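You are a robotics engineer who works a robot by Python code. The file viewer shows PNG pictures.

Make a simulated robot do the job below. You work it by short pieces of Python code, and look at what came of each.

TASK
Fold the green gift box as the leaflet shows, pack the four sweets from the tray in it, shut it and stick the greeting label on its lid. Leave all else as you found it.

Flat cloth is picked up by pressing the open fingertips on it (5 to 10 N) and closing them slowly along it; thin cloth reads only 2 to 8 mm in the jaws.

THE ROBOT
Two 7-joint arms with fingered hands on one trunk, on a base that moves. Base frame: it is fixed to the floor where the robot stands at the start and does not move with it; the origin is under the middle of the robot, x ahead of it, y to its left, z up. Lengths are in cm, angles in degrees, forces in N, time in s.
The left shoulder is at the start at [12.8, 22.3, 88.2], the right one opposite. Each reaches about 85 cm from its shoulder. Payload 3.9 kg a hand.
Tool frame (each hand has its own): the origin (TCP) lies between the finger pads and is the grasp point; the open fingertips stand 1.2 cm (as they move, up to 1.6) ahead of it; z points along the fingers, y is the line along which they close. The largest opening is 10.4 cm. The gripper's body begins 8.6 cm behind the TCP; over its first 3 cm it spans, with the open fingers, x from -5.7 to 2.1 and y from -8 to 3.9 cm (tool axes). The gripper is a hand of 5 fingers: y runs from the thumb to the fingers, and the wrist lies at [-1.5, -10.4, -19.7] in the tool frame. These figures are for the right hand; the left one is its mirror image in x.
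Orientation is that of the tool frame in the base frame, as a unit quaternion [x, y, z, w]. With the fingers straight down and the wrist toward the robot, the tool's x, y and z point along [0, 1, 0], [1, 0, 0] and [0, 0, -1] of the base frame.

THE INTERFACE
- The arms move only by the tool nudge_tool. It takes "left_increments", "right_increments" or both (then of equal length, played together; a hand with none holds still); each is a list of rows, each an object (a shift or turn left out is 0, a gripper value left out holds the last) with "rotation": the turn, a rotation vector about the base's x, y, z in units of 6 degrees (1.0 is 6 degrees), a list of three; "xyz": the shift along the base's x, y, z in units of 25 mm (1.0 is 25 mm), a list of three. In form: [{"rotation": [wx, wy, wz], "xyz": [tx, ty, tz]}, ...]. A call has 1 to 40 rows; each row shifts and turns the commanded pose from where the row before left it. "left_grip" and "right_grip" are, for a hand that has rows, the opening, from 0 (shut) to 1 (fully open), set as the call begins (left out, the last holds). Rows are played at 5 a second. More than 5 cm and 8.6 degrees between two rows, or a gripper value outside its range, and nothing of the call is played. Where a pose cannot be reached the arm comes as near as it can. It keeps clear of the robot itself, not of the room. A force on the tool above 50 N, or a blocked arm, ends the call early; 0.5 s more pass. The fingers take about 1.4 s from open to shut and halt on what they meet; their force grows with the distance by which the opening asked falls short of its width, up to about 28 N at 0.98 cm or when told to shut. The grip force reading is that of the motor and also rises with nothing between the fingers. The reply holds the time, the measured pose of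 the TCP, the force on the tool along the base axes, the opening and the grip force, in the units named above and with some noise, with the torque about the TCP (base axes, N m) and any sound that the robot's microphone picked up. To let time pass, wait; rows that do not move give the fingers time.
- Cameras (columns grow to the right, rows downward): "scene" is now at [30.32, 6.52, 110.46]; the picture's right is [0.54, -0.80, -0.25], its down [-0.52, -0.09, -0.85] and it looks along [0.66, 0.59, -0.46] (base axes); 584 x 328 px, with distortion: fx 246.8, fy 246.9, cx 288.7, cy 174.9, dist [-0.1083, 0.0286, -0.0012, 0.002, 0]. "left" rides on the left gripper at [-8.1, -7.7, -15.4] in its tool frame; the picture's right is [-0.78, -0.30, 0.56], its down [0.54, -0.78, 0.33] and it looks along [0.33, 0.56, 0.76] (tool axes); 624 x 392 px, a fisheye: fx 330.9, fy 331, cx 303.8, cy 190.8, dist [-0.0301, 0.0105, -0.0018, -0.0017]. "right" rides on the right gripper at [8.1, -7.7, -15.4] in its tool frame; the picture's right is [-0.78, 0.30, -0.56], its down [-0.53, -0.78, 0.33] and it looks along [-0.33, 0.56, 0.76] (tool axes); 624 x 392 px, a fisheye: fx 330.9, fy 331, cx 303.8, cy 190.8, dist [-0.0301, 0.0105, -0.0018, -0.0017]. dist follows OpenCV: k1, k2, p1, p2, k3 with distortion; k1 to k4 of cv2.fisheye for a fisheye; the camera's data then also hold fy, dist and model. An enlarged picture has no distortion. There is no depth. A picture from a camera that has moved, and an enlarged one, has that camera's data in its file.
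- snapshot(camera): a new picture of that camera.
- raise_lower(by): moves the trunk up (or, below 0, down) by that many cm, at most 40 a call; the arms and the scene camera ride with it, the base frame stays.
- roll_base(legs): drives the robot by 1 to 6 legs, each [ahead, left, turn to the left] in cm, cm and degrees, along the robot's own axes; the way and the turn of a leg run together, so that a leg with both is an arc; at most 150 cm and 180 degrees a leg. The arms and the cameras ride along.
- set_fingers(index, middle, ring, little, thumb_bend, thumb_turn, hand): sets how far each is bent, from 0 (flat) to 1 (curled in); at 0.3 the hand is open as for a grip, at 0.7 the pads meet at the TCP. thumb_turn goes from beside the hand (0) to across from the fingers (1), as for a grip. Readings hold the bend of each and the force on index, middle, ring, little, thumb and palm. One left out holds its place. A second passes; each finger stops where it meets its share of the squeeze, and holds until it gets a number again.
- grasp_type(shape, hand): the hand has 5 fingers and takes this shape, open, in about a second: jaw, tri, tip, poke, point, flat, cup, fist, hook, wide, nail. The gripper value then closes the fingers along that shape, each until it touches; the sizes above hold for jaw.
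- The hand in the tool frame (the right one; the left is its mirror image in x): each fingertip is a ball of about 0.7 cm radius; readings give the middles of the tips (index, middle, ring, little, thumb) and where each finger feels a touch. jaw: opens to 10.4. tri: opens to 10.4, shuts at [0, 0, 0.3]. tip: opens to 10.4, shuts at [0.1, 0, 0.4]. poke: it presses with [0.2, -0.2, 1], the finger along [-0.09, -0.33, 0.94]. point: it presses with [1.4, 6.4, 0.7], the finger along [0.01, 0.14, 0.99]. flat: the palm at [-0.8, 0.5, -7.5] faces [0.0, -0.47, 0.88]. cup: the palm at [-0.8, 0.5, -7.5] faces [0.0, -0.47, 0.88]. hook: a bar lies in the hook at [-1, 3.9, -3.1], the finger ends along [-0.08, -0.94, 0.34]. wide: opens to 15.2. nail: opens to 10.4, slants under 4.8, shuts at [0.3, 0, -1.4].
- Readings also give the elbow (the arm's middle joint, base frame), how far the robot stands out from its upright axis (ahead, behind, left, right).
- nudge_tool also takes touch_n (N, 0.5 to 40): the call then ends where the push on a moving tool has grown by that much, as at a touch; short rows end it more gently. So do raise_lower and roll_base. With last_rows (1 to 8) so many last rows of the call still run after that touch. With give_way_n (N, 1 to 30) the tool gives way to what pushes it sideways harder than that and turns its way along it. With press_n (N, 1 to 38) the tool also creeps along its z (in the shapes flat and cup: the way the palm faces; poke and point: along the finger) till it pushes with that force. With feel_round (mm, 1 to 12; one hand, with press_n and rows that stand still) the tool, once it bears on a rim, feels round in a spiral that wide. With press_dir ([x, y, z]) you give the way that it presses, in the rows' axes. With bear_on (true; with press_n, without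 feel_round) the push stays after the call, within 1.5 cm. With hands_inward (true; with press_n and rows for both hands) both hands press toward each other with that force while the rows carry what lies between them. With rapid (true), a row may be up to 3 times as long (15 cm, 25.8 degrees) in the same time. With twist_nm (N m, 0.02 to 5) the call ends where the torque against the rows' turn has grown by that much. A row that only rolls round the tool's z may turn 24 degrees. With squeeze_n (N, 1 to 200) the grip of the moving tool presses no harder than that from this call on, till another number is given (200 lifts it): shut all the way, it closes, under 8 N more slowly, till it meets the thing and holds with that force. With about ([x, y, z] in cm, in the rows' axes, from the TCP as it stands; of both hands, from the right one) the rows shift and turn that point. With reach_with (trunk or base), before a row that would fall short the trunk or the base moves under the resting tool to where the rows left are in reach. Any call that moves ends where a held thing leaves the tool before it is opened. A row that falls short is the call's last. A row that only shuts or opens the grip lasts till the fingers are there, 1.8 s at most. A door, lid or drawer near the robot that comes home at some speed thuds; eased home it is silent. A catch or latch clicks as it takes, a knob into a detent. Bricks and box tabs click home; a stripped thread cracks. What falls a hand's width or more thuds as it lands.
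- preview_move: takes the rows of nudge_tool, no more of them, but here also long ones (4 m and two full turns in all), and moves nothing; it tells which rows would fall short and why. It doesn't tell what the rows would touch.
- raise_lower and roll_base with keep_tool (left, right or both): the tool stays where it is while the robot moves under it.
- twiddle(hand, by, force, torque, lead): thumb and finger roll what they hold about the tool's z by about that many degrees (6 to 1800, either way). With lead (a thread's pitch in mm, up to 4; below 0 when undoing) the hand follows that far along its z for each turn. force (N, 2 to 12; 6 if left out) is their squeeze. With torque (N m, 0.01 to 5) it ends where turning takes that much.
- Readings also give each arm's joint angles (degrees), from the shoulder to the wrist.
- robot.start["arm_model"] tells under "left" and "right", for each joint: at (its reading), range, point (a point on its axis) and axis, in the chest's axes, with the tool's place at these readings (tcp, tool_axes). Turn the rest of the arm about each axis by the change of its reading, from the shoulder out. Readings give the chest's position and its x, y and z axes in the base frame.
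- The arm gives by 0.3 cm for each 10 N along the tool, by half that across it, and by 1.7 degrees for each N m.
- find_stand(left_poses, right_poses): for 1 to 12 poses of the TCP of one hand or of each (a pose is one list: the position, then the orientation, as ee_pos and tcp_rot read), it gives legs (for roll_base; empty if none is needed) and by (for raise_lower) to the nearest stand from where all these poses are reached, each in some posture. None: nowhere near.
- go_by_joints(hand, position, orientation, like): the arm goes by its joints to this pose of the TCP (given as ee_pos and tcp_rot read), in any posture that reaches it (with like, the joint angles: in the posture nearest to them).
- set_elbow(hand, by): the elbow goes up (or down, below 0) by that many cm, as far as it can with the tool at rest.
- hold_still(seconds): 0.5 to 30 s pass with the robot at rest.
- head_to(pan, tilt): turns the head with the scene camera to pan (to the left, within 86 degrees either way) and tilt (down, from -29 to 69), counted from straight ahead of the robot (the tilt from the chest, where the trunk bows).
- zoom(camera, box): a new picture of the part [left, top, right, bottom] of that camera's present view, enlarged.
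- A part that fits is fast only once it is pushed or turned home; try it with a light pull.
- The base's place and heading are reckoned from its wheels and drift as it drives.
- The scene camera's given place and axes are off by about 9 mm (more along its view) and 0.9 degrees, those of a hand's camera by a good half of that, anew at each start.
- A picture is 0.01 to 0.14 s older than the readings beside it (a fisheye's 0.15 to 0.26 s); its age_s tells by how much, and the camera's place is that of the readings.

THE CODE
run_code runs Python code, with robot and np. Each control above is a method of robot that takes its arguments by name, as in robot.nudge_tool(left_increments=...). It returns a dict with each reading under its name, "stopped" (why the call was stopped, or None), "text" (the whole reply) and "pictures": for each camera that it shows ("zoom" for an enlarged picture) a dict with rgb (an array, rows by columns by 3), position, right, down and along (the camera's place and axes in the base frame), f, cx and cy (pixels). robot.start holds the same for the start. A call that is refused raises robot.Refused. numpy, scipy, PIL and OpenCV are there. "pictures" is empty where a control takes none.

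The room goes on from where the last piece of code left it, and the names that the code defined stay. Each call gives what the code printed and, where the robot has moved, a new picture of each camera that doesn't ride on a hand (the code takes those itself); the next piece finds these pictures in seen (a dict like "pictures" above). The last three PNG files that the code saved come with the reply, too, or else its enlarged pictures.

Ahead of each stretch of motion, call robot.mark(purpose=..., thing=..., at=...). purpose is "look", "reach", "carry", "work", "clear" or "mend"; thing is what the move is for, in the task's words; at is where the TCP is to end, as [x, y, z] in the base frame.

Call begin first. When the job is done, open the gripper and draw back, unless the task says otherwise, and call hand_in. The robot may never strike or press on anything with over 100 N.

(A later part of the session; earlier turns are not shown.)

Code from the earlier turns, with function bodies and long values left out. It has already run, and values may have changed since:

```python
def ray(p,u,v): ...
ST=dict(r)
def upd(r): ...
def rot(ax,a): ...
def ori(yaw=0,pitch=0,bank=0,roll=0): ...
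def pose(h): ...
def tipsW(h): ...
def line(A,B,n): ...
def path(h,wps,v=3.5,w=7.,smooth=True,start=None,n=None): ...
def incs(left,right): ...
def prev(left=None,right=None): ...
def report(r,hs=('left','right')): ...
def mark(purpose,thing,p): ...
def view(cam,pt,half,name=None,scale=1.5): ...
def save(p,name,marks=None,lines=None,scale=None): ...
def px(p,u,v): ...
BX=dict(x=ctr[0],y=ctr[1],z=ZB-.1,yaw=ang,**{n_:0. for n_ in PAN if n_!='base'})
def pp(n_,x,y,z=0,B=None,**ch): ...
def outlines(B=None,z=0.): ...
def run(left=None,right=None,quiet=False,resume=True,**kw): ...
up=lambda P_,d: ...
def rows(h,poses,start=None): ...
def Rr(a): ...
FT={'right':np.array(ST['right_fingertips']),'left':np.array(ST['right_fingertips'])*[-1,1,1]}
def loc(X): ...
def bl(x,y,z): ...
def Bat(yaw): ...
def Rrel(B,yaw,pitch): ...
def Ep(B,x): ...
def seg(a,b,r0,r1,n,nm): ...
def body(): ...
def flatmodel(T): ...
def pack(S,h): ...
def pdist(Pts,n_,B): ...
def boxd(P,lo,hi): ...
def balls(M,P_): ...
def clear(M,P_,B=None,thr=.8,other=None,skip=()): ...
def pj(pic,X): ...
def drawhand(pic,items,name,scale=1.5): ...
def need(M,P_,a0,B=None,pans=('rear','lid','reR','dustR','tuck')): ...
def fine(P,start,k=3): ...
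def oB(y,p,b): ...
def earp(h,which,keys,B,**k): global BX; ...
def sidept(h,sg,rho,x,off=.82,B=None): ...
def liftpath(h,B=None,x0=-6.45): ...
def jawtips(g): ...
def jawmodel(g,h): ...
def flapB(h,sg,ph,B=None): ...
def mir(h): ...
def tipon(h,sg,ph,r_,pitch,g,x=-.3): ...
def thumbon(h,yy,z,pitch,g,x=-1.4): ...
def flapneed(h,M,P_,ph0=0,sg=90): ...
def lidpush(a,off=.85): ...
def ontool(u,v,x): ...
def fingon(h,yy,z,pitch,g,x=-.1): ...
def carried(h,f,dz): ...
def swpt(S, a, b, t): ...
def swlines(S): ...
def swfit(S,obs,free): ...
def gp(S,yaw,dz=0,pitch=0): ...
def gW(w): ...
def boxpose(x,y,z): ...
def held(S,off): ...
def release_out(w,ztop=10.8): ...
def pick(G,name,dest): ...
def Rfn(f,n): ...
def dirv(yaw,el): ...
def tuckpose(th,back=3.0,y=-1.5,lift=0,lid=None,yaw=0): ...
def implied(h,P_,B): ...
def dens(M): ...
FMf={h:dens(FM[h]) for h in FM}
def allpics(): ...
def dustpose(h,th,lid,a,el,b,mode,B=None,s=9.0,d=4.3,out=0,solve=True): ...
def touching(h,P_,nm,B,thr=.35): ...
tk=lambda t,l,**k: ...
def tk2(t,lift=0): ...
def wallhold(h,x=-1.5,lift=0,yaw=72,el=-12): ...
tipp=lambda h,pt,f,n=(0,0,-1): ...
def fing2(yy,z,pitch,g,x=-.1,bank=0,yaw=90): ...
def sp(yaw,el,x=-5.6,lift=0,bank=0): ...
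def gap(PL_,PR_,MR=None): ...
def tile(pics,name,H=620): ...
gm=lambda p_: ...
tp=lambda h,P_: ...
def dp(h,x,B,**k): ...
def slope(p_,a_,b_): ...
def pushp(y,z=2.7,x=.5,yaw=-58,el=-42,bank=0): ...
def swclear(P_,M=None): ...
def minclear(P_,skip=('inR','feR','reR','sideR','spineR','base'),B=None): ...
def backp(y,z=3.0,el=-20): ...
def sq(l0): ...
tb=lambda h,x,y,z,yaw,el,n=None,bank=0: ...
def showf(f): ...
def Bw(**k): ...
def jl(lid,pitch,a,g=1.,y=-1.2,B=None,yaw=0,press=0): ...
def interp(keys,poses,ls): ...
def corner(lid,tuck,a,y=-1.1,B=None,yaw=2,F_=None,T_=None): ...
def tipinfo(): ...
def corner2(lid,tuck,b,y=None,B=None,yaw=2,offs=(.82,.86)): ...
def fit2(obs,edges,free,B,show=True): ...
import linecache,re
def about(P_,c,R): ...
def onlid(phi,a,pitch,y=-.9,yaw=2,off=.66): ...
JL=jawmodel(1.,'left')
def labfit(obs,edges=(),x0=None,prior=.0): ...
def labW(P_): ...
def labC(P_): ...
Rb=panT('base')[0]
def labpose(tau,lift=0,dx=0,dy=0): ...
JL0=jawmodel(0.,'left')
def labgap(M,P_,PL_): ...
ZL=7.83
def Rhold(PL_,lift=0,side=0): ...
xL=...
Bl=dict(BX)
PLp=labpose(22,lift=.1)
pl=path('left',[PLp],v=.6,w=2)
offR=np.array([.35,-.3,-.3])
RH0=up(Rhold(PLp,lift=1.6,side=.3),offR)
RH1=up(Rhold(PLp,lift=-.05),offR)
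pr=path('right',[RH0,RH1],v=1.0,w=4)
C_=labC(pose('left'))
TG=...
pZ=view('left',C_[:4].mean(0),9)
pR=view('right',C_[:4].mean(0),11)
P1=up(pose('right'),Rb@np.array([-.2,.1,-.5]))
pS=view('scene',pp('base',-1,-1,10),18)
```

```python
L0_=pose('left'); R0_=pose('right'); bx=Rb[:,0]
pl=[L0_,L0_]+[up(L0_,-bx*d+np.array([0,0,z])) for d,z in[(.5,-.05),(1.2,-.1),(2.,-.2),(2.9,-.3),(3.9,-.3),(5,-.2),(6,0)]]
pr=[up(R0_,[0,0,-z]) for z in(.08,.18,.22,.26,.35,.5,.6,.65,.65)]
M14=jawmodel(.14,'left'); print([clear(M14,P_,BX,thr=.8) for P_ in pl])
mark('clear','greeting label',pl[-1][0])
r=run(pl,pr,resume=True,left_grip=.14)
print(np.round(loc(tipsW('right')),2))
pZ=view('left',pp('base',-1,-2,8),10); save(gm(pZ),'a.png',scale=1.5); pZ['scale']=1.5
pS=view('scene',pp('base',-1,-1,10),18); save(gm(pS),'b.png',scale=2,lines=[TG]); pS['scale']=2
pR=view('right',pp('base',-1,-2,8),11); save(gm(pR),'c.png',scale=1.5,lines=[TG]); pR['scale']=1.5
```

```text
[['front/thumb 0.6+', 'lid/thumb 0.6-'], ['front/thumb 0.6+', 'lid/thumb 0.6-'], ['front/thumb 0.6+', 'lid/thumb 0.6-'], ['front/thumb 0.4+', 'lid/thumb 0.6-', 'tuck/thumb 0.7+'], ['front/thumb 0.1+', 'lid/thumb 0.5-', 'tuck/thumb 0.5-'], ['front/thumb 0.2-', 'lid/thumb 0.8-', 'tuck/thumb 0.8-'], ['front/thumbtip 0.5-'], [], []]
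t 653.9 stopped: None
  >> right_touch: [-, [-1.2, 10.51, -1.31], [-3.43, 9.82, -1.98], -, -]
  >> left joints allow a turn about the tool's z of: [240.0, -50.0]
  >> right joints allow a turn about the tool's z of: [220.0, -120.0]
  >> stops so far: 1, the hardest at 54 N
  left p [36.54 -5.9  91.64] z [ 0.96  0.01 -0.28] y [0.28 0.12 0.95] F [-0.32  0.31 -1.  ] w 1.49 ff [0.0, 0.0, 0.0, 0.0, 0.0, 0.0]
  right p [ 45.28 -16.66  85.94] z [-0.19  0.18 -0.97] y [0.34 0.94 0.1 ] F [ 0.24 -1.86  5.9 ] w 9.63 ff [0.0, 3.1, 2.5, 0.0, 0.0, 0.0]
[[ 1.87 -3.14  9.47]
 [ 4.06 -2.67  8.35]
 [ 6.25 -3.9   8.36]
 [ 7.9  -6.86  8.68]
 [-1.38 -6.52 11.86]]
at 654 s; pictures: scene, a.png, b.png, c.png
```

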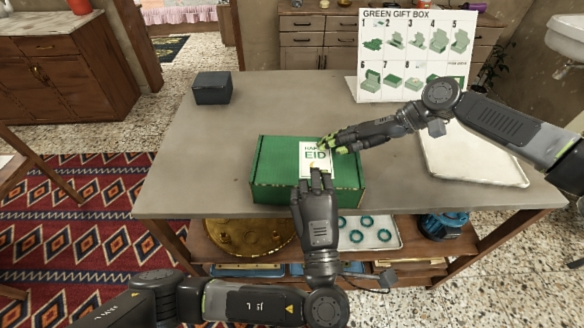

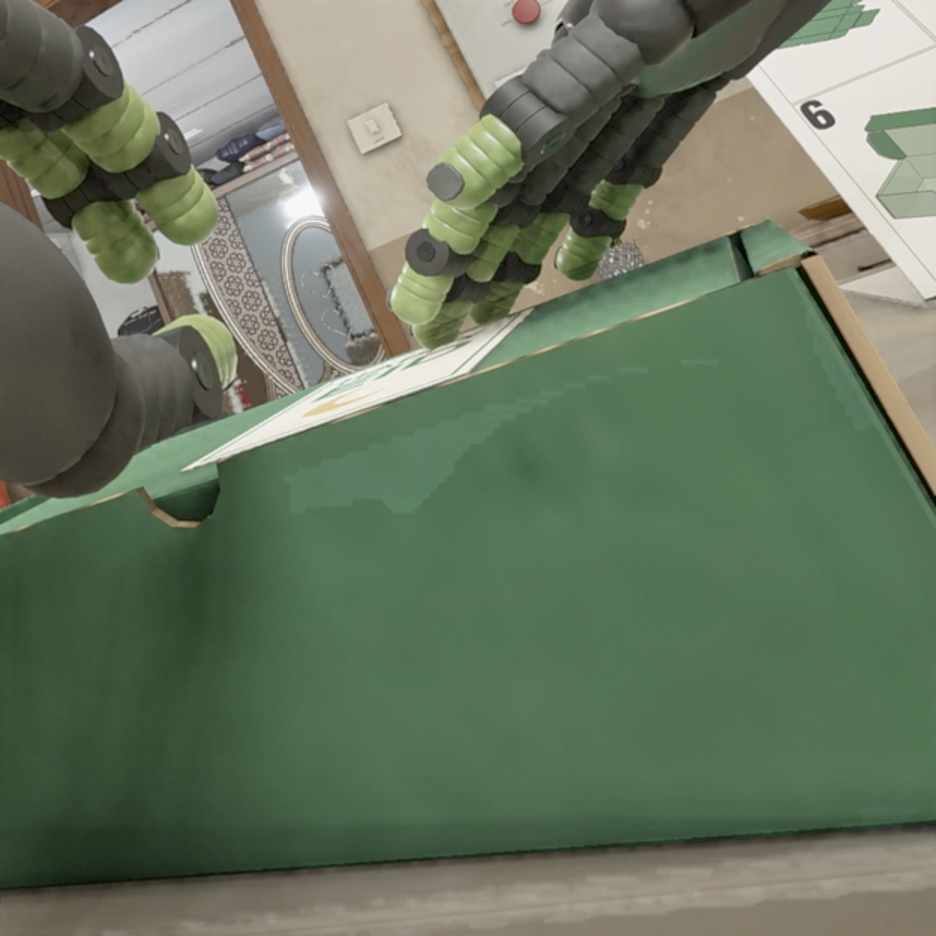

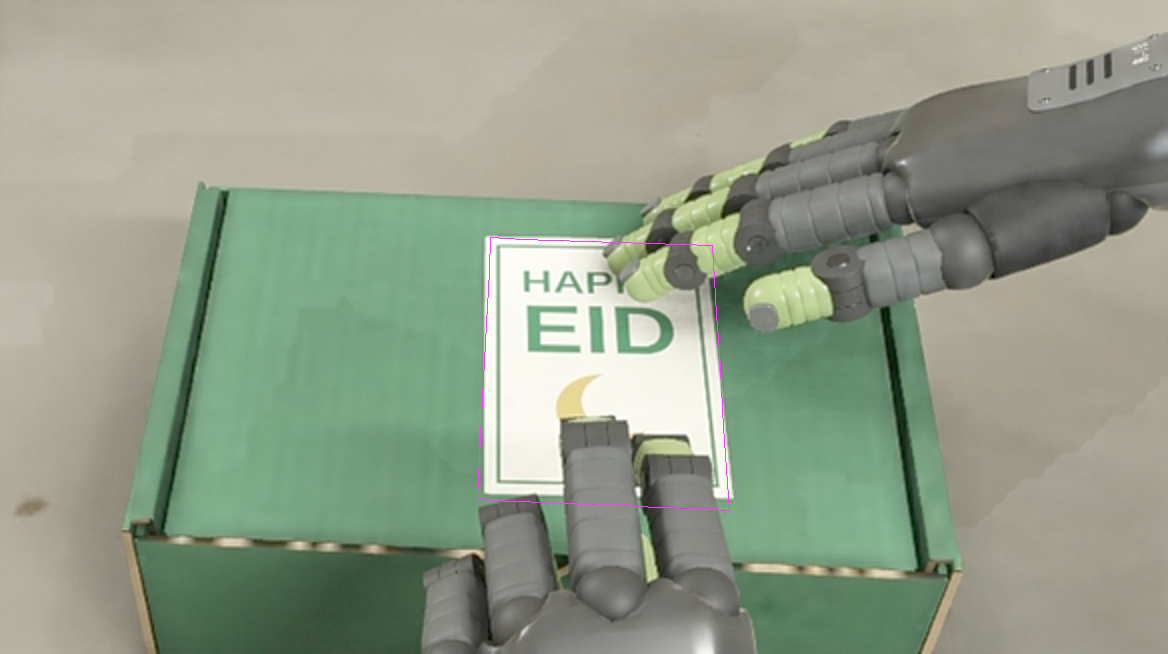

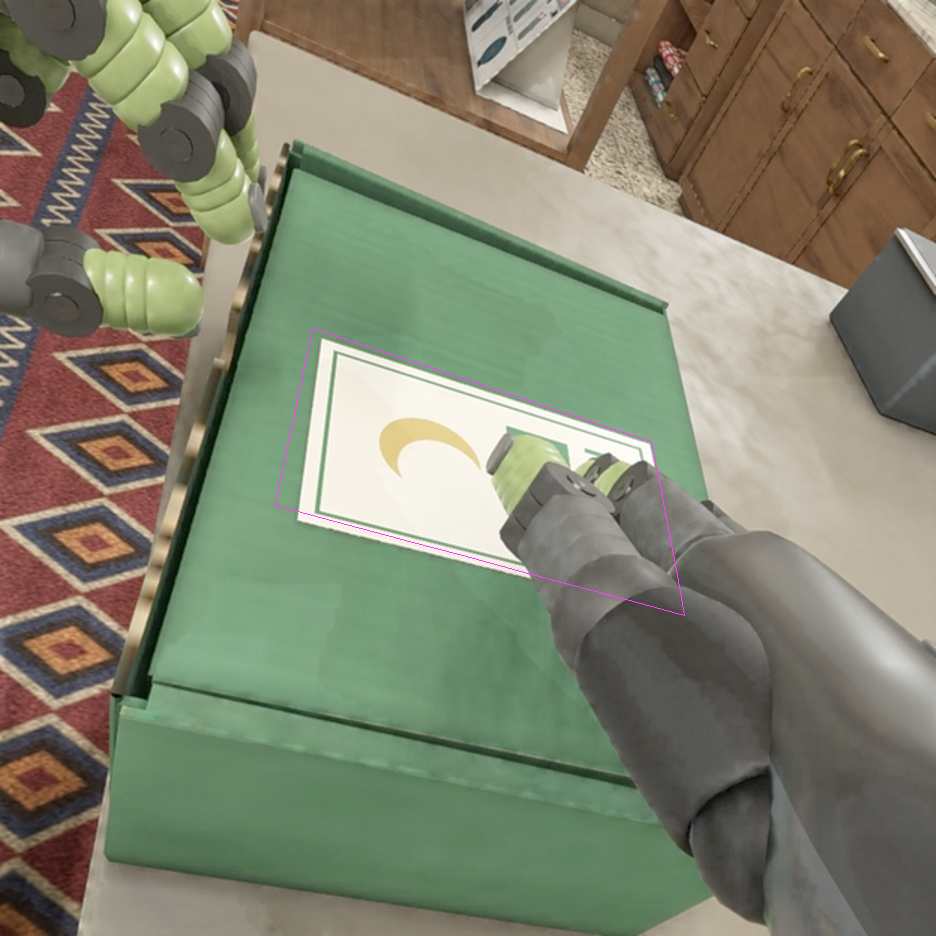

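```python
def pat(x,z,y=-1.2): return tb('right',x,y,z,86,-21,bank=1)
print(clear(FMf['right'],pat(2.8,8.4),BX,thr=1.2),clear(FMf['right'],pat(-2.9,8.25),BX,thr=1.2))
print(clear(FMf['right'],pat(2.8,7.4),BX,thr=.6,skip=('lid',)),clear(FMf['right'],pat(-2.9,7.2),BX,thr=.6,skip=('lid',)))
LE=(np.array([43.,28.,96.]),ori(-8,66))
pl=path('left',[(np.array([35.,2.,94.]),pose('left')[1]),(np.array([36.5,16.,96.]),ori(-8,70)),LE],v=3,w=6)
print(len(pl),[clear(JL,P_,BX,thr=1.5) for P_ in pl if clear(JL,P_,BX,thr=1.5)])
pr=path('right',[up(pose('right'),[0,0,1.6]),pat(2.8,10.2),pat(2.8,8.9)],v=1.0,w=4); print(len(pr))
pv=prev(pl,pr+[pat(2.8,7.4),pat(2.8,10),pat(-2.9,10),pat(-2.9,7.2)])
```

```text
['rear/little 0.6+', 'lid/middle -0.1-'] ['front/thumbtip 0.8-', 'lid/middle -0.1-']
['rear/little -0.1+'] ['front/thumbtip -0.2-', 'tuck/thumbtip 0.4-']
15 []
10
PREVIEW left hand would fall short: row 8, 9, 10, 11 (row 8: joint 4 at its end (1 is at the shoulder); short by 0.8 cm and 1.0 degrees; another posture of the arm reaches the last pose; with reach_with the robot looks for a place from which the rows are in reach)
left fingertips at the last pose, as now bent (base frame): [[65.9, -2.9, 97.2], [64.2, -3.2, 97.2], [63.6, -9.8, 97.7], [62.5, -10.6, 97.7], [65.2, -4.3, 94.6]]
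right fingertips at the last pose, as now bent (base frame): [[98.5, 4.4, 87.2], [97.1, 6.4, 86.7], [97.6, 8.9, 87.1], [99.7, 11.4, 87.5], [103.2, 2.4, 88.3]]
at 654 s; pictures: scene
```

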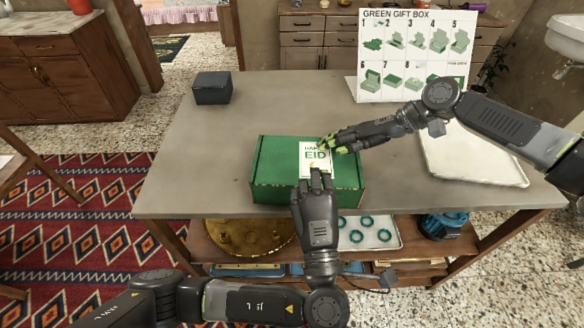

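```python
def pat(x,z,y=-1.2): return tb('right',x,y,z,86,-27,bank=2)
print(clear(FMf['right'],pat(2.6,7.4),BX,thr=.6,skip=('lid',)),clear(FMf['right'],pat(-2.9,7.2),BX,thr=.6,skip=('lid',)))
LE=(np.array([46.,28.,96.]),ori(-8,66))
pl=path('left',[(np.array([37.,0.,95.5]),pose('left')[1]),(np.array([42.,14.,97.]),ori(-6,68)),LE],v=3,w=6)
M5=jawmodel(.6,'left'); bad=[clear(M5,P_,BX,thr=1.2) for P_ in pl[2:] if clear(M5,P_,BX,thr=1.2)]; print(len(pl),bad)
pr=path('right',[up(pose('right'),[0,0,1.6]),pat(2.6,10.2),pat(2.6,8.9)],v=1.0,w=4)
pv=robot.preview_move(**incs(pl,pr)[0]); print(pv['text'][:200])
assert 'every row' in pv['text'] and not bad
mark('work','greeting label',pat(2.6,7.4)[0])
r=run(pl,pr,left_grip=.3)
r=run(None,line(pose('right'),pat(2.6,7.2),6),touch_n=11)
r=upd(robot.hold_still(seconds=1.2)); report(r,['right'])
print(np.round(loc(tipsW('right')),2))
pS=view('scene',pp('base',-1,-1,8),18); save(gm(pS),'b.png',scale=2,lines=[TG]); pS['scale']=2
```

```text
['rear/little 0.2+'] ['front/thumbtip 0.5-']
15 []
every row is in reach
left fingertips at the last pose, as now bent (base frame): [[65.0, -0.1, 97.2], [63.3, -0.4, 97.2], [62.7, -6.9, 97.7], [61.6, -7.7, 97.8], [64.3, -1.5, 94.6]]
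right fingertips 
t 658.2 stopped: None
  >> right_touch: [-, [-1.16, 10.62, -1.36], -, -, -]
  >> left joints allow a turn about the tool's z of: [50.0, -120.0]
  >> right joints allow a turn about the tool's z of: [200.0, -130.0]
  >> stops so far: 1, the hardest at 54 N
  left p [45.99 28.06 95.99] z [ 0.91 -0.13 -0.4 ] y [ 0.4  -0.06  0.92] F [-0.09 -0.29  0.6 ] w 3.14 ff [0.0, 0.0, 0.0, 0.0, 0.0, 0.1]
  right p [ 45.99 -15.78  84.9 ] z [-0.01  0.18 -0.98] y [0.17 0.97 0.18] F [-0.22  0.28  0.1 ] w 9.63 ff [0.0, 0.4, 0.1, 0.0, 0.0, 0.1]
t 660.0 stopped: None
  >> right_touch: [[1.12, 9.64, -2.02], [-1.11, 10.83, -1.84], [-3.27, 9.92, -2.22], -, -]
  >> right joints allow a turn about the tool's z of: [30.0, -130.0]
  >> stops so far: 1, the hardest at 54 N
  right p [ 45.93 -15.52  83.69] z [ 0.02  0.23 -0.97] y [0.16 0.96 0.23] F [-0.17 -2.15  8.5 ] w 0.0 ff [1.0, 4.2, 3.1, 0.0, 0.1, 0.0]
t 661.2 stopped: None
  >> left_mean force: [0.11, -0.31, -0.07]
  >> right_mean force: [1.35, -0.1, 9.6]
  >> right_touch: [[1.07, 9.5, -1.78], [-1.1, 10.55, -1.61], [-3.34, 9.67, -1.97], -, -]
  >> stops so far: 1, the hardest at 54 N
  right p [ 46.   -15.51  83.84] z [ 0.02  0.24 -0.97] y [0.15 0.96 0.24] F [-0.51  0.06 10.9 ] w 9.61 ff [0.5, 6.2, 3.9, 0.1, 0.0, 0.0]
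[[ 0.22 -2.29  8.29]
 [ 2.58 -1.2   8.24]
 [ 4.71 -2.29  8.3 ]
 [ 6.7  -5.05  8.88]
 [-3.   -6.29  9.67]]
at 661 s; pictures: scene, b.png
```

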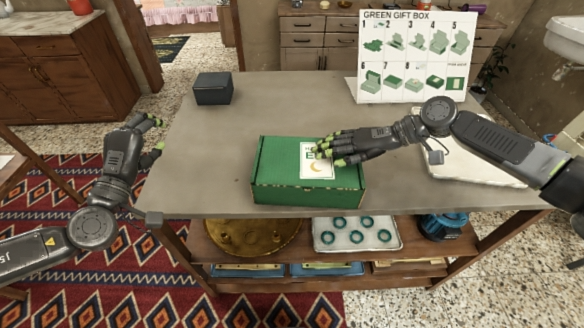

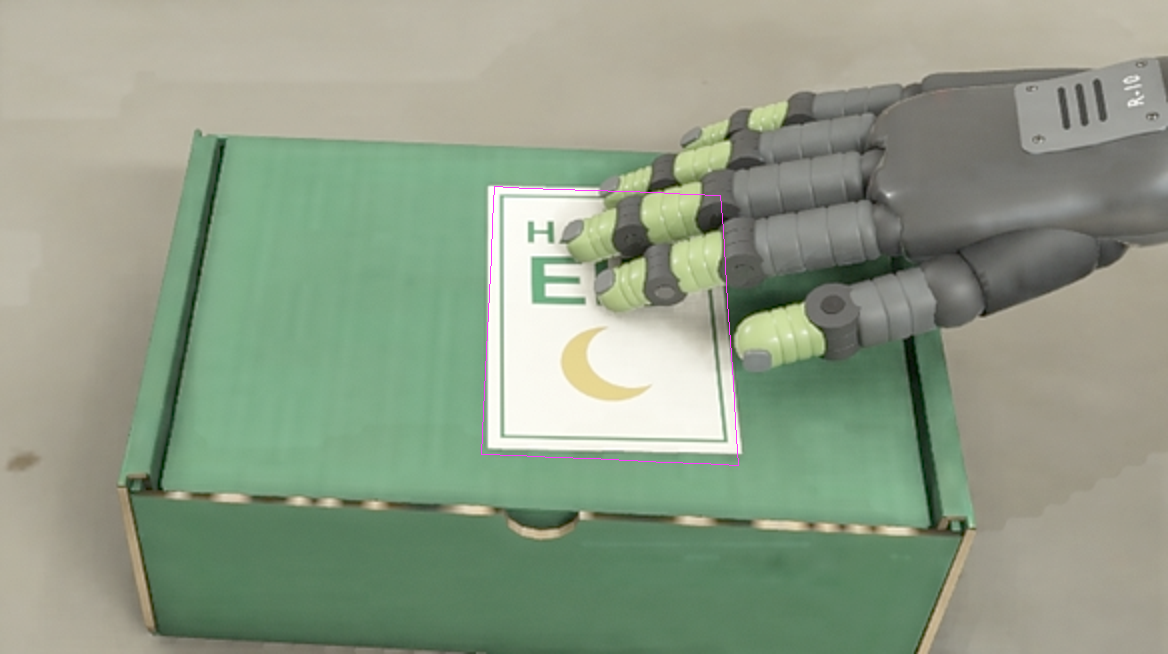

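```python
P0=pose('right')
pr=[up(P0,[0,0,.3]),up(P0,[0,0,.55]),up(P0,-bx*.4+[0,0,.58]),up(P0,-bx*.8+[0,0,.58]),up(P0,-bx*1.2+[0,0,.56])]
mark('work','greeting label',up(P0,-bx*5.5)[0])
r=run(None,pr)
print(np.round(loc(tipsW('right')),2))
pS=view('scene',pp('base',-1,-1,8),18); save(gm(pS),'b.png',scale=2,lines=[TG]); pS['scale']=2
```

```text
t 662.7 stopped: None
  >> right_touch: [-, [-1.34, 10.42, -1.38], [-3.31, 9.53, -1.68], -, -]
  >> right joints allow a turn about the tool's z of: [30.0, -140.0]
  >> stops so far: 1, the hardest at 54 N
  right p [ 44.89 -15.44  84.26] z [ 0.01  0.23 -0.97] y [0.17 0.96 0.23] F [3.19 0.13 6.2 ] w 0.0 ff [0.0, 4.6, 1.4, 0.1, 0.1, 0.1]
[[-0.78 -2.11  8.65]
 [ 1.66 -1.33  8.32]
 [ 3.62 -2.52  8.27]
 [ 5.69 -5.04  9.15]
 [-4.01 -6.18 10.06]]
at 663 s; pictures: scene, b.png
```

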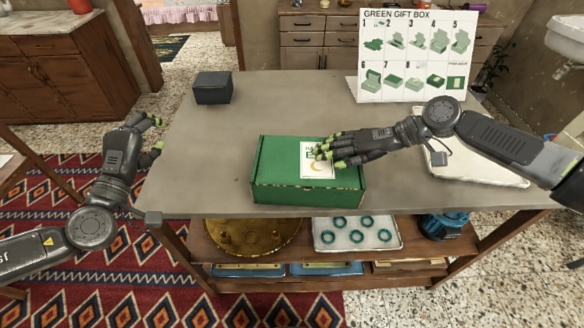

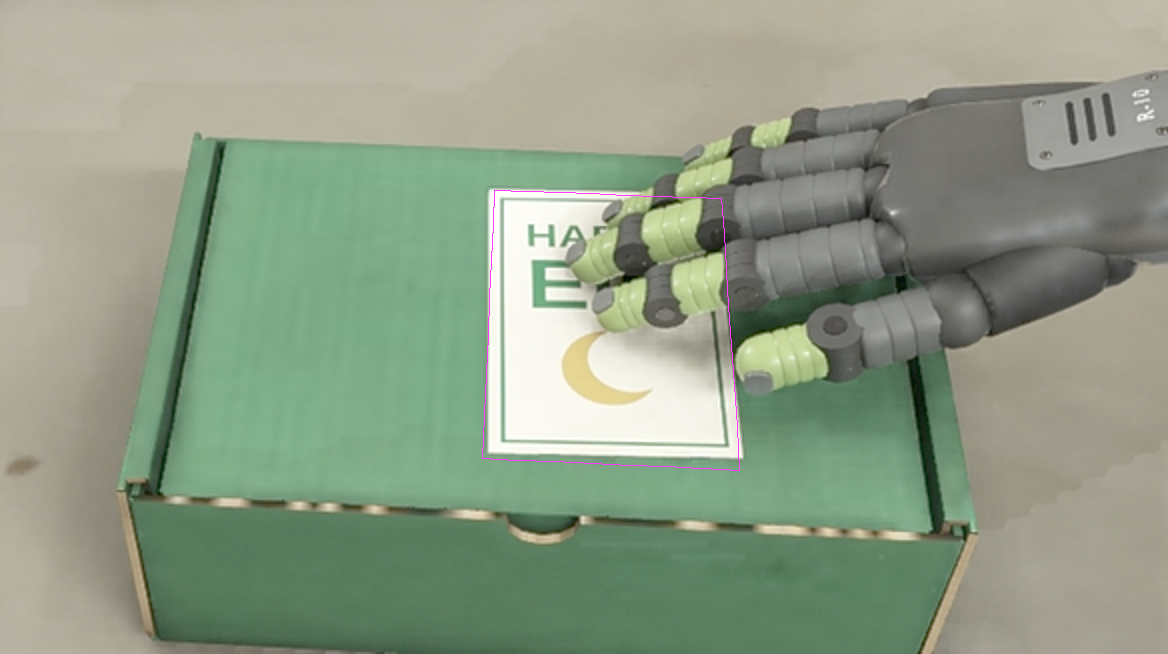

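```python
P0=pose('right')
pr=[up(P0,-bx*d+[0,0,.05-.025*d]) for d in np.linspace(.7,5.2,7)]
pr+=[up(pr[-1],[0,0,-z]) for z in(.25,.5,.65)]; pr+=[pr[-1]]*5
print(clear(FMf['right'],pr[-1],BX,thr=.6,skip=('lid',)))
r=run(None,pr)
print(np.round(loc(tipsW('right')),2))
pS=view('scene',pp('base',-1,-1,8),18); save(gm(pS),'b.png',scale=2,lines=[TG]+outlines(BX)[:1]); pS['scale']=2
```

```text
[]
t 666.3 stopped: None
  >> left_mean force: [0.03, 0.04, -0.05]
  >> right_mean force: [-0.96, 1.8, 9.14]
  >> right_touch: [-, [-1.08, 10.66, -1.59], [-3.31, 9.7, -1.94], -, -]
  >> right joints allow a turn about the tool's z of: [30.0, -150.0]
  >> stops so far: 1, the hardest at 54 N
  right p [ 39.83 -14.91  83.71] z [ 0.02  0.24 -0.97] y [0.16 0.96 0.24] F [ 1.83  0.78 10.2 ] w 0.0 ff [0.0, 8.4, 1.6, 0.0, 0.1, 0.0]
[[-5.87 -2.1   8.25]
 [-3.6  -1.07  7.96]
 [-1.36 -2.17  8.18]
 [ 0.56 -4.91  8.69]
 [-9.15 -6.08  9.52]]
at 666 s; pictures: scene, b.png
```

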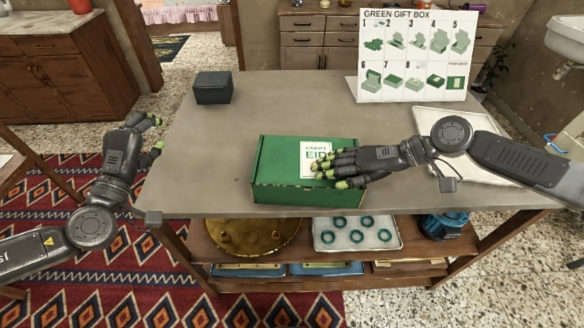

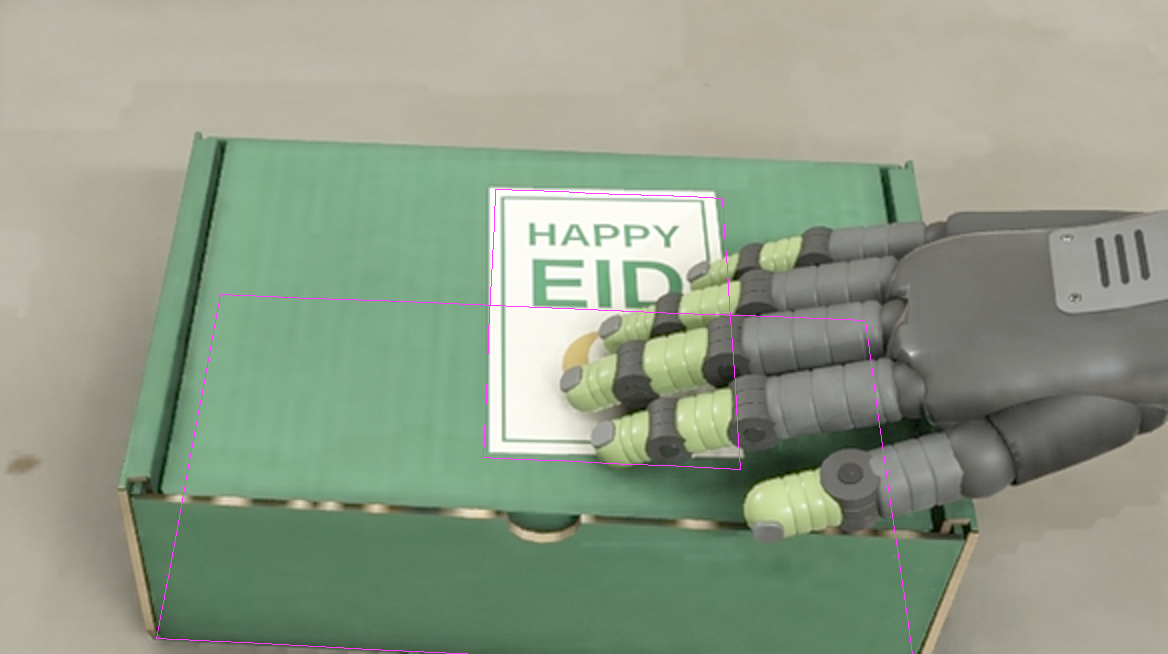

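```python
P0=pose('right')
RE=tb('right',-5,-24,21,62,-20)
pr=[up(P0,[0,0,.9]),up(P0,[0,0,2.2])]; pr+=path('right',[up(P0,[0,-1,6]),RE],v=3,w=5,start=pr[-1])
LE2=(np.array([44.5,30.,98.]),pose('left')[1]); pl=line(pose('left'),LE2,len(pr))
pv=robot.preview_move(**incs(pl,pr)[0]); print(pv['text'][:120],[clear(FMf['right'],P_,BX,thr=1.5) for P_ in pr[2:] if clear(FMf['right'],P_,BX,thr=1.5)])
assert 'every row' in pv['text']
mark('clear','gift box',RE[0])
r=run(pl,pr,left_grip=1.,right_grip=1.)
upd(robot.hold_still(seconds=2))
pS=view('scene',pp('base',0,0,4),19); save(gm(pS),'a.png',scale=2); pS['scale']=2
pa=view('scene',pp('base',-7,11.5,6),5); pb=view('scene',pp('base',-7,-11.5,6),5); tile([gm(pa),gm(pb)],'b.png',H=420)
pR=view('right',pp('base',0,0,5),17); save(gm(pR),'c.png',scale=1.5)
```

```text
every row is in reach
left fingertips at the last pose, as now bent (base frame): [[63.6, -1.7, 100.1], [61.9, -2.0, 100 []
t 670.2 stopped: None
  >> left joints allow a turn about the tool's z of: [50.0, -110.0]
  >> right joints allow a turn about the tool's z of: [180.0, -150.0]
  >> stops so far: 1, the hardest at 54 N
  left p [44.44 29.88 98.17] z [ 0.91 -0.13 -0.4 ] y [ 0.4  -0.06  0.92] F [ 0.41  0.29 -0.6 ] w 9.89 ff [0.1, 0.0, 0.0, 0.1, 0.1, 0.0]
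  right p [ 33.02 -35.75  95.37] z [ 0.14  0.26 -0.96] y [0.51 0.81 0.29] F [ 0.32 -0.31 -0.6 ] w 0.0 ff [0.0, 0.1, 0.1, 0.1, 0.0, 0.1]
at 672 s; pictures: scene, a.png, b.png, c.png
```

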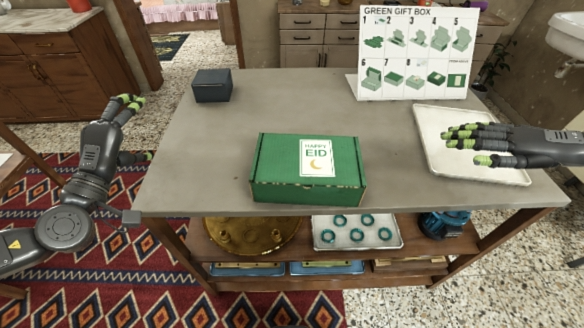

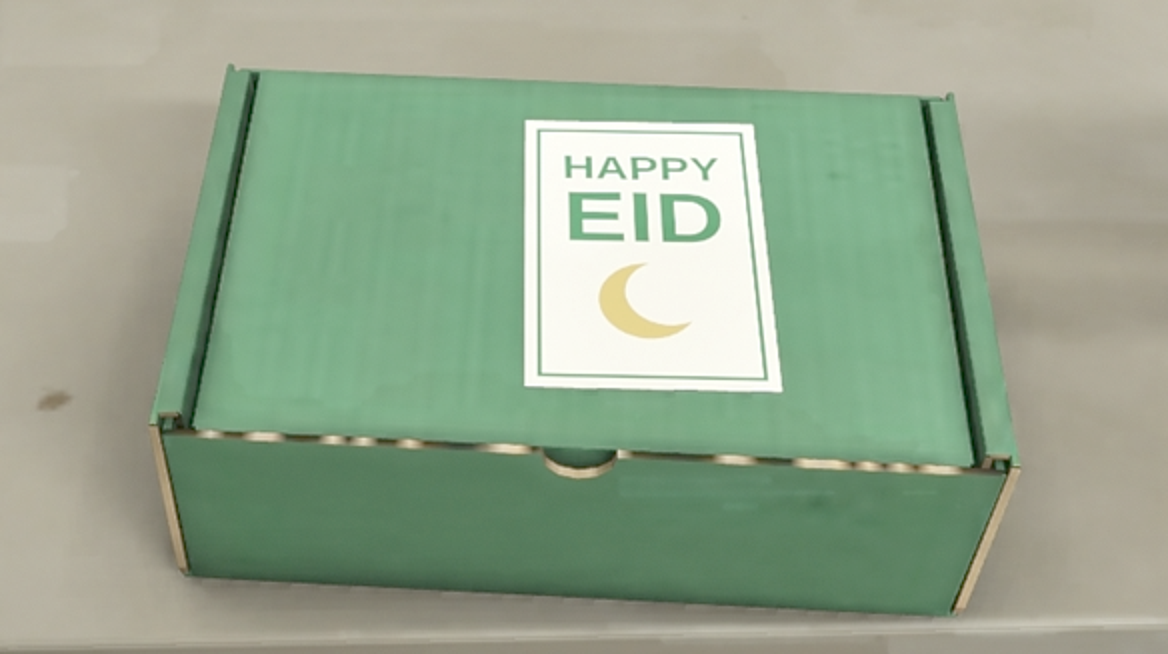

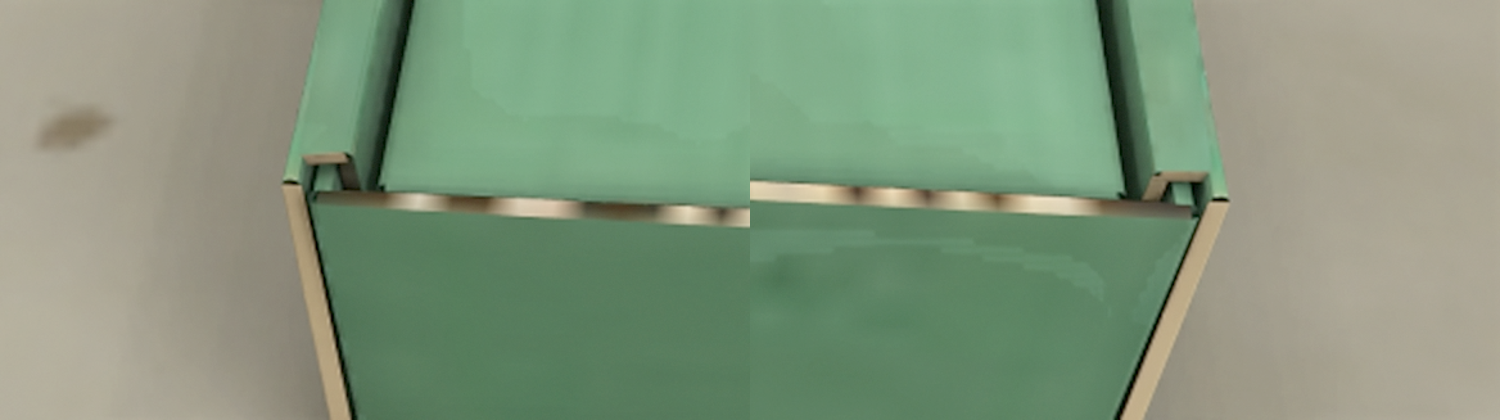

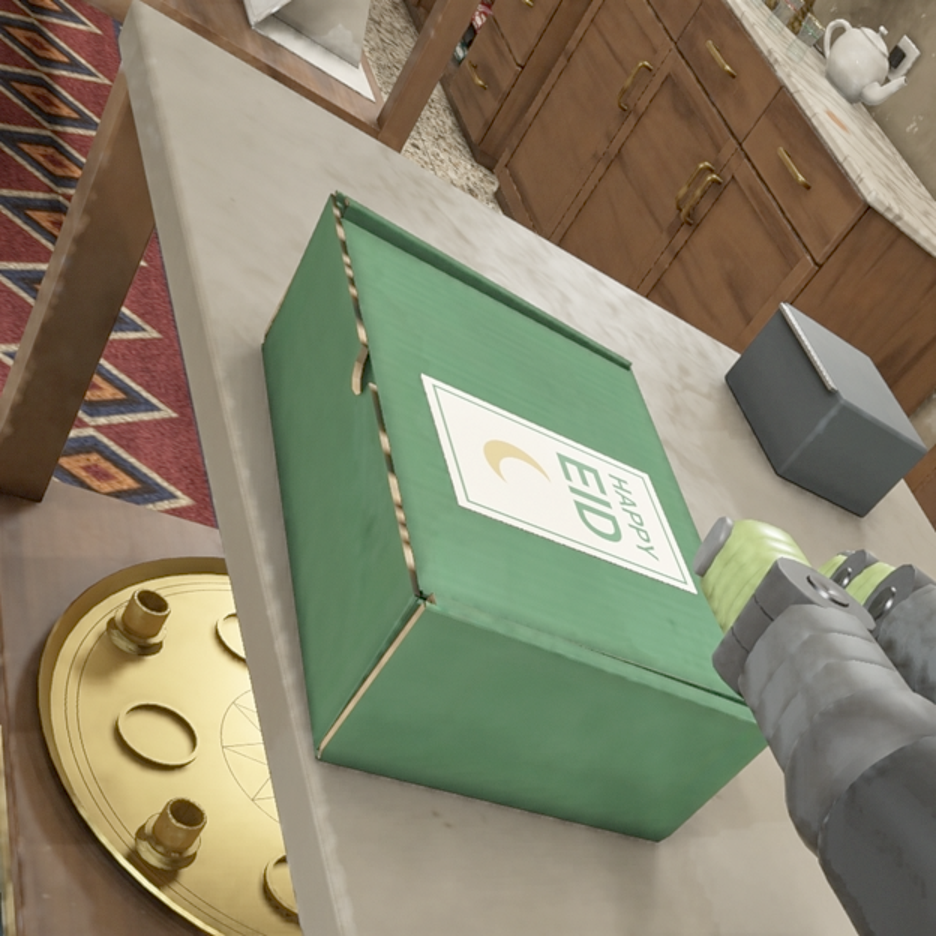

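```python
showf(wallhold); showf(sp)
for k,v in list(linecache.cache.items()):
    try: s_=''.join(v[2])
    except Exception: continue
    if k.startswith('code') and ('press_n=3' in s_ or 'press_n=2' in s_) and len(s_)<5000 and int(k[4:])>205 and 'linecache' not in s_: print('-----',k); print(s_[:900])
pa=view('scene',pp('base',-7.6,11.8,7.5),2.2); pb=view('scene',pp('base',-7.6,-11.8,7.5),2.2); tile([gm(pa),gm(pb)],'b.png',H=420)
```

```text
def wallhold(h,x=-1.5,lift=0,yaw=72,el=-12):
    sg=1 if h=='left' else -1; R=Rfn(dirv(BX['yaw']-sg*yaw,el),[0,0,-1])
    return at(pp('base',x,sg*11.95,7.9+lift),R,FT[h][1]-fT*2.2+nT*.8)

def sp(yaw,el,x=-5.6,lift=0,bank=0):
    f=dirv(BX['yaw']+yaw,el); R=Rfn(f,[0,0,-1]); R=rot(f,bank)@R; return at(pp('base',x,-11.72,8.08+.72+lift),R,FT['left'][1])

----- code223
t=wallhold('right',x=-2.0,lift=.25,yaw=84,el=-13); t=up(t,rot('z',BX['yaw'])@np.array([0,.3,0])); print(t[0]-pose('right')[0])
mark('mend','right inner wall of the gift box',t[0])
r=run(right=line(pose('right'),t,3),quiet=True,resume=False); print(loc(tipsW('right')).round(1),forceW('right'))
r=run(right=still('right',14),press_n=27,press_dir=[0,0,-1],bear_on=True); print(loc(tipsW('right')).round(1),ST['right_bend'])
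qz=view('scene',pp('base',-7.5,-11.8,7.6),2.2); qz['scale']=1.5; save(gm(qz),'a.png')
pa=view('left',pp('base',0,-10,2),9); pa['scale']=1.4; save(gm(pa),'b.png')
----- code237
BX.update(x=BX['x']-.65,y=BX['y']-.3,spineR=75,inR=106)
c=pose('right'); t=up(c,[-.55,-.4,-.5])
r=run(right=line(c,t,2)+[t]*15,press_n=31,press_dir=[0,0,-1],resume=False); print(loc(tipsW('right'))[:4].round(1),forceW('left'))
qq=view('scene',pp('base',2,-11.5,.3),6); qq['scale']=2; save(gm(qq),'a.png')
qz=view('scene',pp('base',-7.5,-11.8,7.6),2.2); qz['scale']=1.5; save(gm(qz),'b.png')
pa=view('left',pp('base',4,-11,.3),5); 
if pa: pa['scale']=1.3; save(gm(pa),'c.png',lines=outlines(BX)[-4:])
at 672 s; pictures: b.png
```

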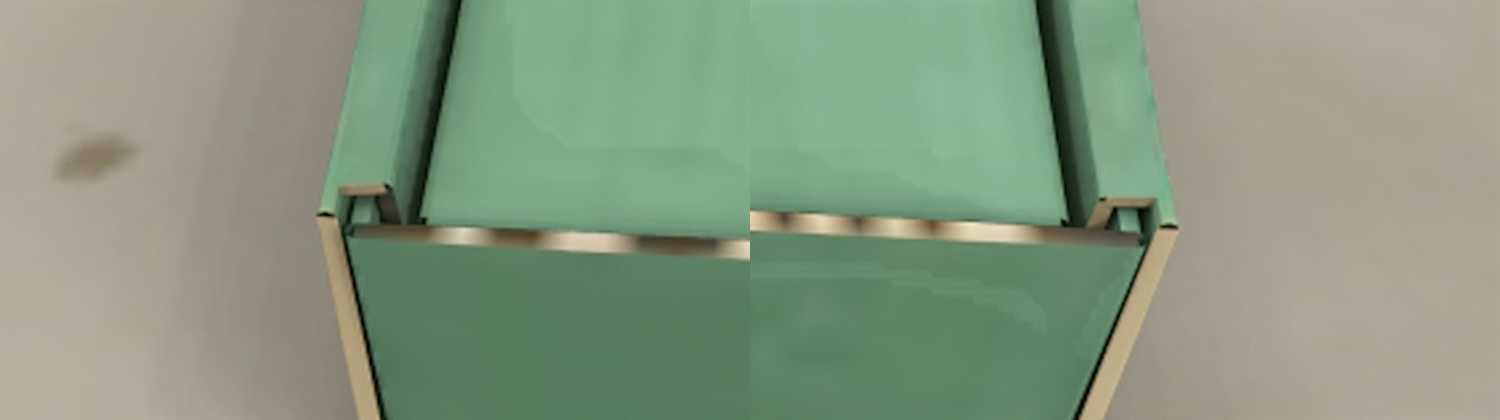

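```python
def lsp(lift,out=0): return tb('left',0,10.65+out,8.08+.72-.2+lift,-86,-13)
print(clear(FMf['left'],lsp(0),BX,thr=1.0)); print(np.round(loc(lsp(0)[0]+FT['left']@lsp(0)[1].T),1))
pl=path('left',[lsp(6,5),lsp(1.0)],v=3,w=7); print(len(pl),[clear(FMf['left'],P_,BX,thr=.8) for P_ in pl if clear(FMf['left'],P_,BX,thr=.8)])
print(np.round(lsp(0)[0]+lsp(0)[1]@[1.5,-10.4,-19.7],1),np.round(lsp(0)[0]+lsp(0)[1]@[-8.4,-8.2,-16.1],1))
pv=robot.preview_move(**incs(pl+[lsp(-1.5)],None)[0]); print(pv['text'][:200])
print([np.round(tp('left',P_),1).tolist() for P_ in pl[::3]])
```

```text
['lid/middle 0.2-', 'feL/index 0.8+', 'reL/ringf 0.9-', 'dustL/middle 0.3+', 'sideL/ringf 0.0+', 'spineL/ringf -0.0-', 'inL/index -0.0+']
[[-2.4 11.7  8.6]
 [-0.  10.7  8.6]
 [ 2.2 11.9  8.6]
 [ 4.2 14.4  8.8]
 [-5.5 16.   9. ]]
18 []
[47.6 32.8 95.7] [37.7 29.3 93.4]
every row is in reach
left fingertips at the last pose, as now bent (base frame): [[82.1, 3.7, 83.2], [81.7, 5.5, 83.2], [73.1, 4.4, 85.7], [72.3, 5.4, 86.2], [71.7, 1.4, 78.2]]
[[47.6, 30.0, 108.5], [49.0, 27.6, 107.6], [49.8, 23.7, 105.3], [49.5, 18.5, 101.4], [48.2, 13.5, 97.0], [47.3, 9.4, 93.0]]
at 672 s; pictures: scene
```

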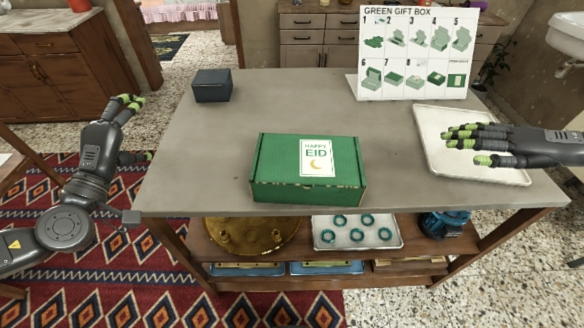

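```python
def lsp(lift,out=0): return tb('left',0,10.25+out,8.08+.72-.22+lift,-88,-10)
pl=path('left',[lsp(6,5),lsp(.7)],v=3,w=7)
assert not [1 for P_ in pl[:-2] if clear(FMf['left'],P_,BX,thr=.8)]
mark('work','left side wall of the gift box',lsp(0)[0])
upd(robot.grasp_type(shape='flat',hand='left'))
r=run(pl,None)
print(np.round(loc(tipsW('left')),2))
pa=view('scene',pp('base',0,12,8),9); save(gm(pa),'a.png',scale=1.6,marks=tipsW('left'),lines=[[pp('base',-7.5,11.5,8.05),pp('base',7.5,11.5,8.05)]])
```

```text
t 679.1 stopped: None
  >> left joints allow a turn about the tool's z of: [290.0, -50.0]
  >> stops so far: 1, the hardest at 54 N
  left p [46.09 14.34 82.69] z [-0.01 -0.48 -0.88] y [-0.03 -0.88  0.48] F [-0.54  0.28  0.3 ] w 9.58 ff [0.0, 0.0, 0.1, 0.0, 0.1, 0.0]
[[-2.41 11.41  9.17]
 [-0.05 10.43  9.21]
 [ 1.95 11.46  9.17]
 [ 4.2  14.08  9.24]
 [-5.53 15.91  9.29]]
at 679 s; pictures: scene, a.png
```

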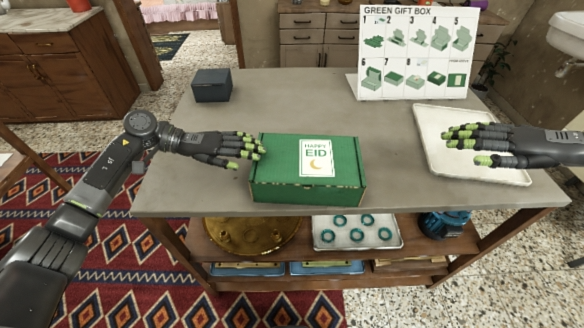

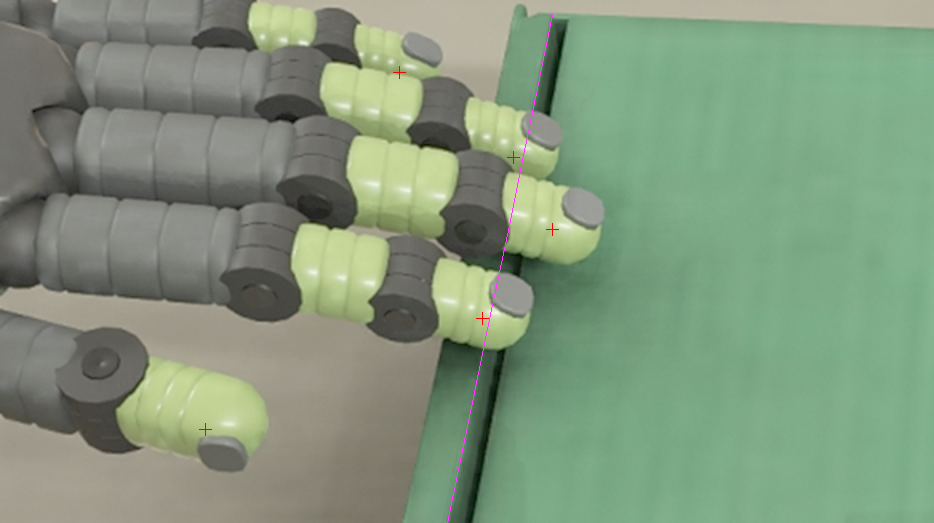

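```python
P0=pose('left'); t=up(P0,[0,-.1,-.6])
r=run(line(P0,t,2)+[t]*11,None,press_n=28,press_dir=[0,0,-1],resume=False)
print(np.round(loc(tipsW('left')),2))
pa=view('scene',pp('base',-7.6,11.8,7.5),2.2); pb=view('scene',pp('base',0,10,8),12); tile([gm(pa),gm(pb)],'b.png',H=420)
```

```text
t 682.2 stopped: None
  >> left_mean force: [1.25, -0.52, 23.25]
  >> left_touch: [[-1.21, 9.22, -2.56], [1.1, 10.29, -1.68], [3.33, 9.32, -2.37], -, -]
  >> right_mean force: [0.13, -0.08, -0.15]
  >> left joints allow a turn about the tool's z of: [290.0, -50.0]
  >> stops so far: 1, the hardest at 54 N
  left p [46.53 13.75 80.89] z [ 0.   -0.55 -0.84] y [-0.05 -0.84  0.55] F [-0.63 -2.63 32.3 ] w 0.0 ff [14.9, 6.8, 10.5, 0.0, 0.0, 0.0]
[[-2.16 11.44  8.11]
 [ 0.11 10.45  8.18]
 [ 2.33 11.42  8.11]
 [ 4.48 14.08  7.95]
 [-5.24 15.94  7.59]]
at 682 s; pictures: scene, b.png
```

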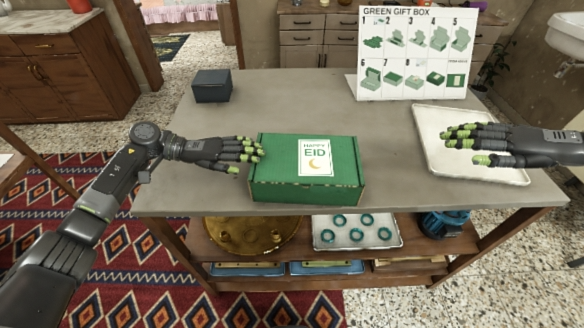

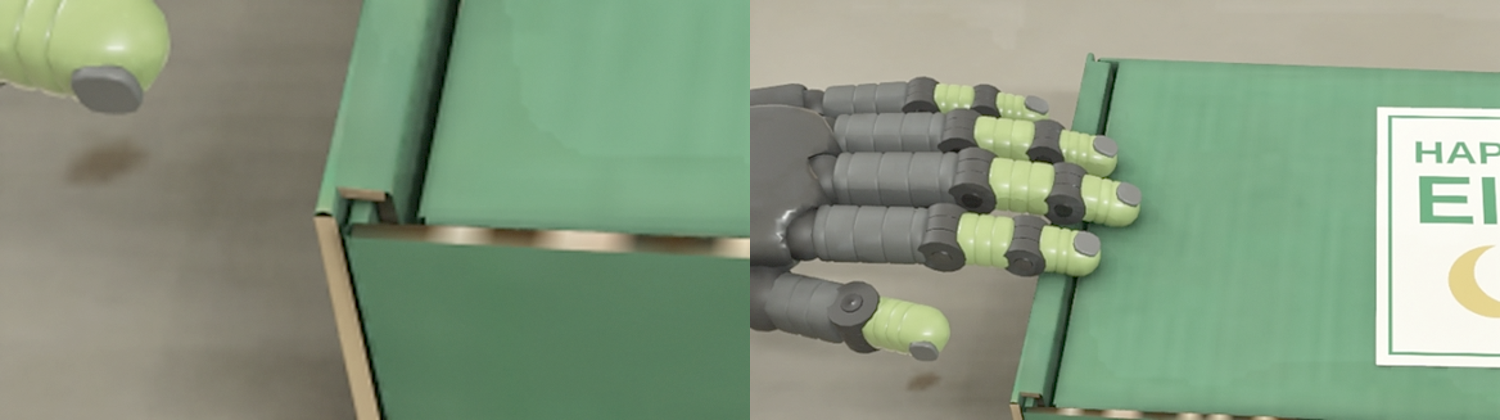

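```python
P0=pose('left')
pl=[up(P0,[0,0,1.2]),up(P0,[0,0,2.8]),up(P0,[0,0,4.6])]
LE=(P0[0]+[-7,17,13],rot('z',18)@P0[1])
pl+=path('left',[up(P0,[-1,3,8]),LE],v=3,w=5,start=pl[-1])
pv=robot.preview_move(**incs(pl,None)[0]); print(pv['text'][:100]); assert 'every row' in pv['text']
mark('clear','gift box',LE[0])
r=run(pl,None,left_grip=1.)
upd(robot.hold_still(seconds=2))
pS=view('scene',pp('base',0,0,4),19); save(gm(pS),'a.png',scale=2); pS['scale']=2
pa=view('scene',pp('base',-7.6,11.8,7.5),2.2); pb=view('scene',pp('base',-7.6,-11.8,7.5),2.2); tile([gm(pa),gm(pb)],'b.png',H=420)
pL=view('left',pp('base',0,0,5),17); save(gm(pL),'c.png',scale=1.5)
```

```text
every row is in reach
left fingertips at the last pose, as now bent (base frame): [[69.9, -5.5, 98.7
t 686.0 stopped: None
  >> left joints allow a turn about the tool's z of: [290.0, -100.0]
  >> stops so far: 1, the hardest at 54 N
  left p [39.14 31.38 91.64] z [ 0.14 -0.46 -0.88] y [ 0.24 -0.84  0.48] F [ 0.19 -0.38 -0.4 ] w 0.0 ff [0.1, 0.2, 0.0, 0.0, 0.0, 0.1]
at 688 s; pictures: scene, a.png, b.png, c.png
```

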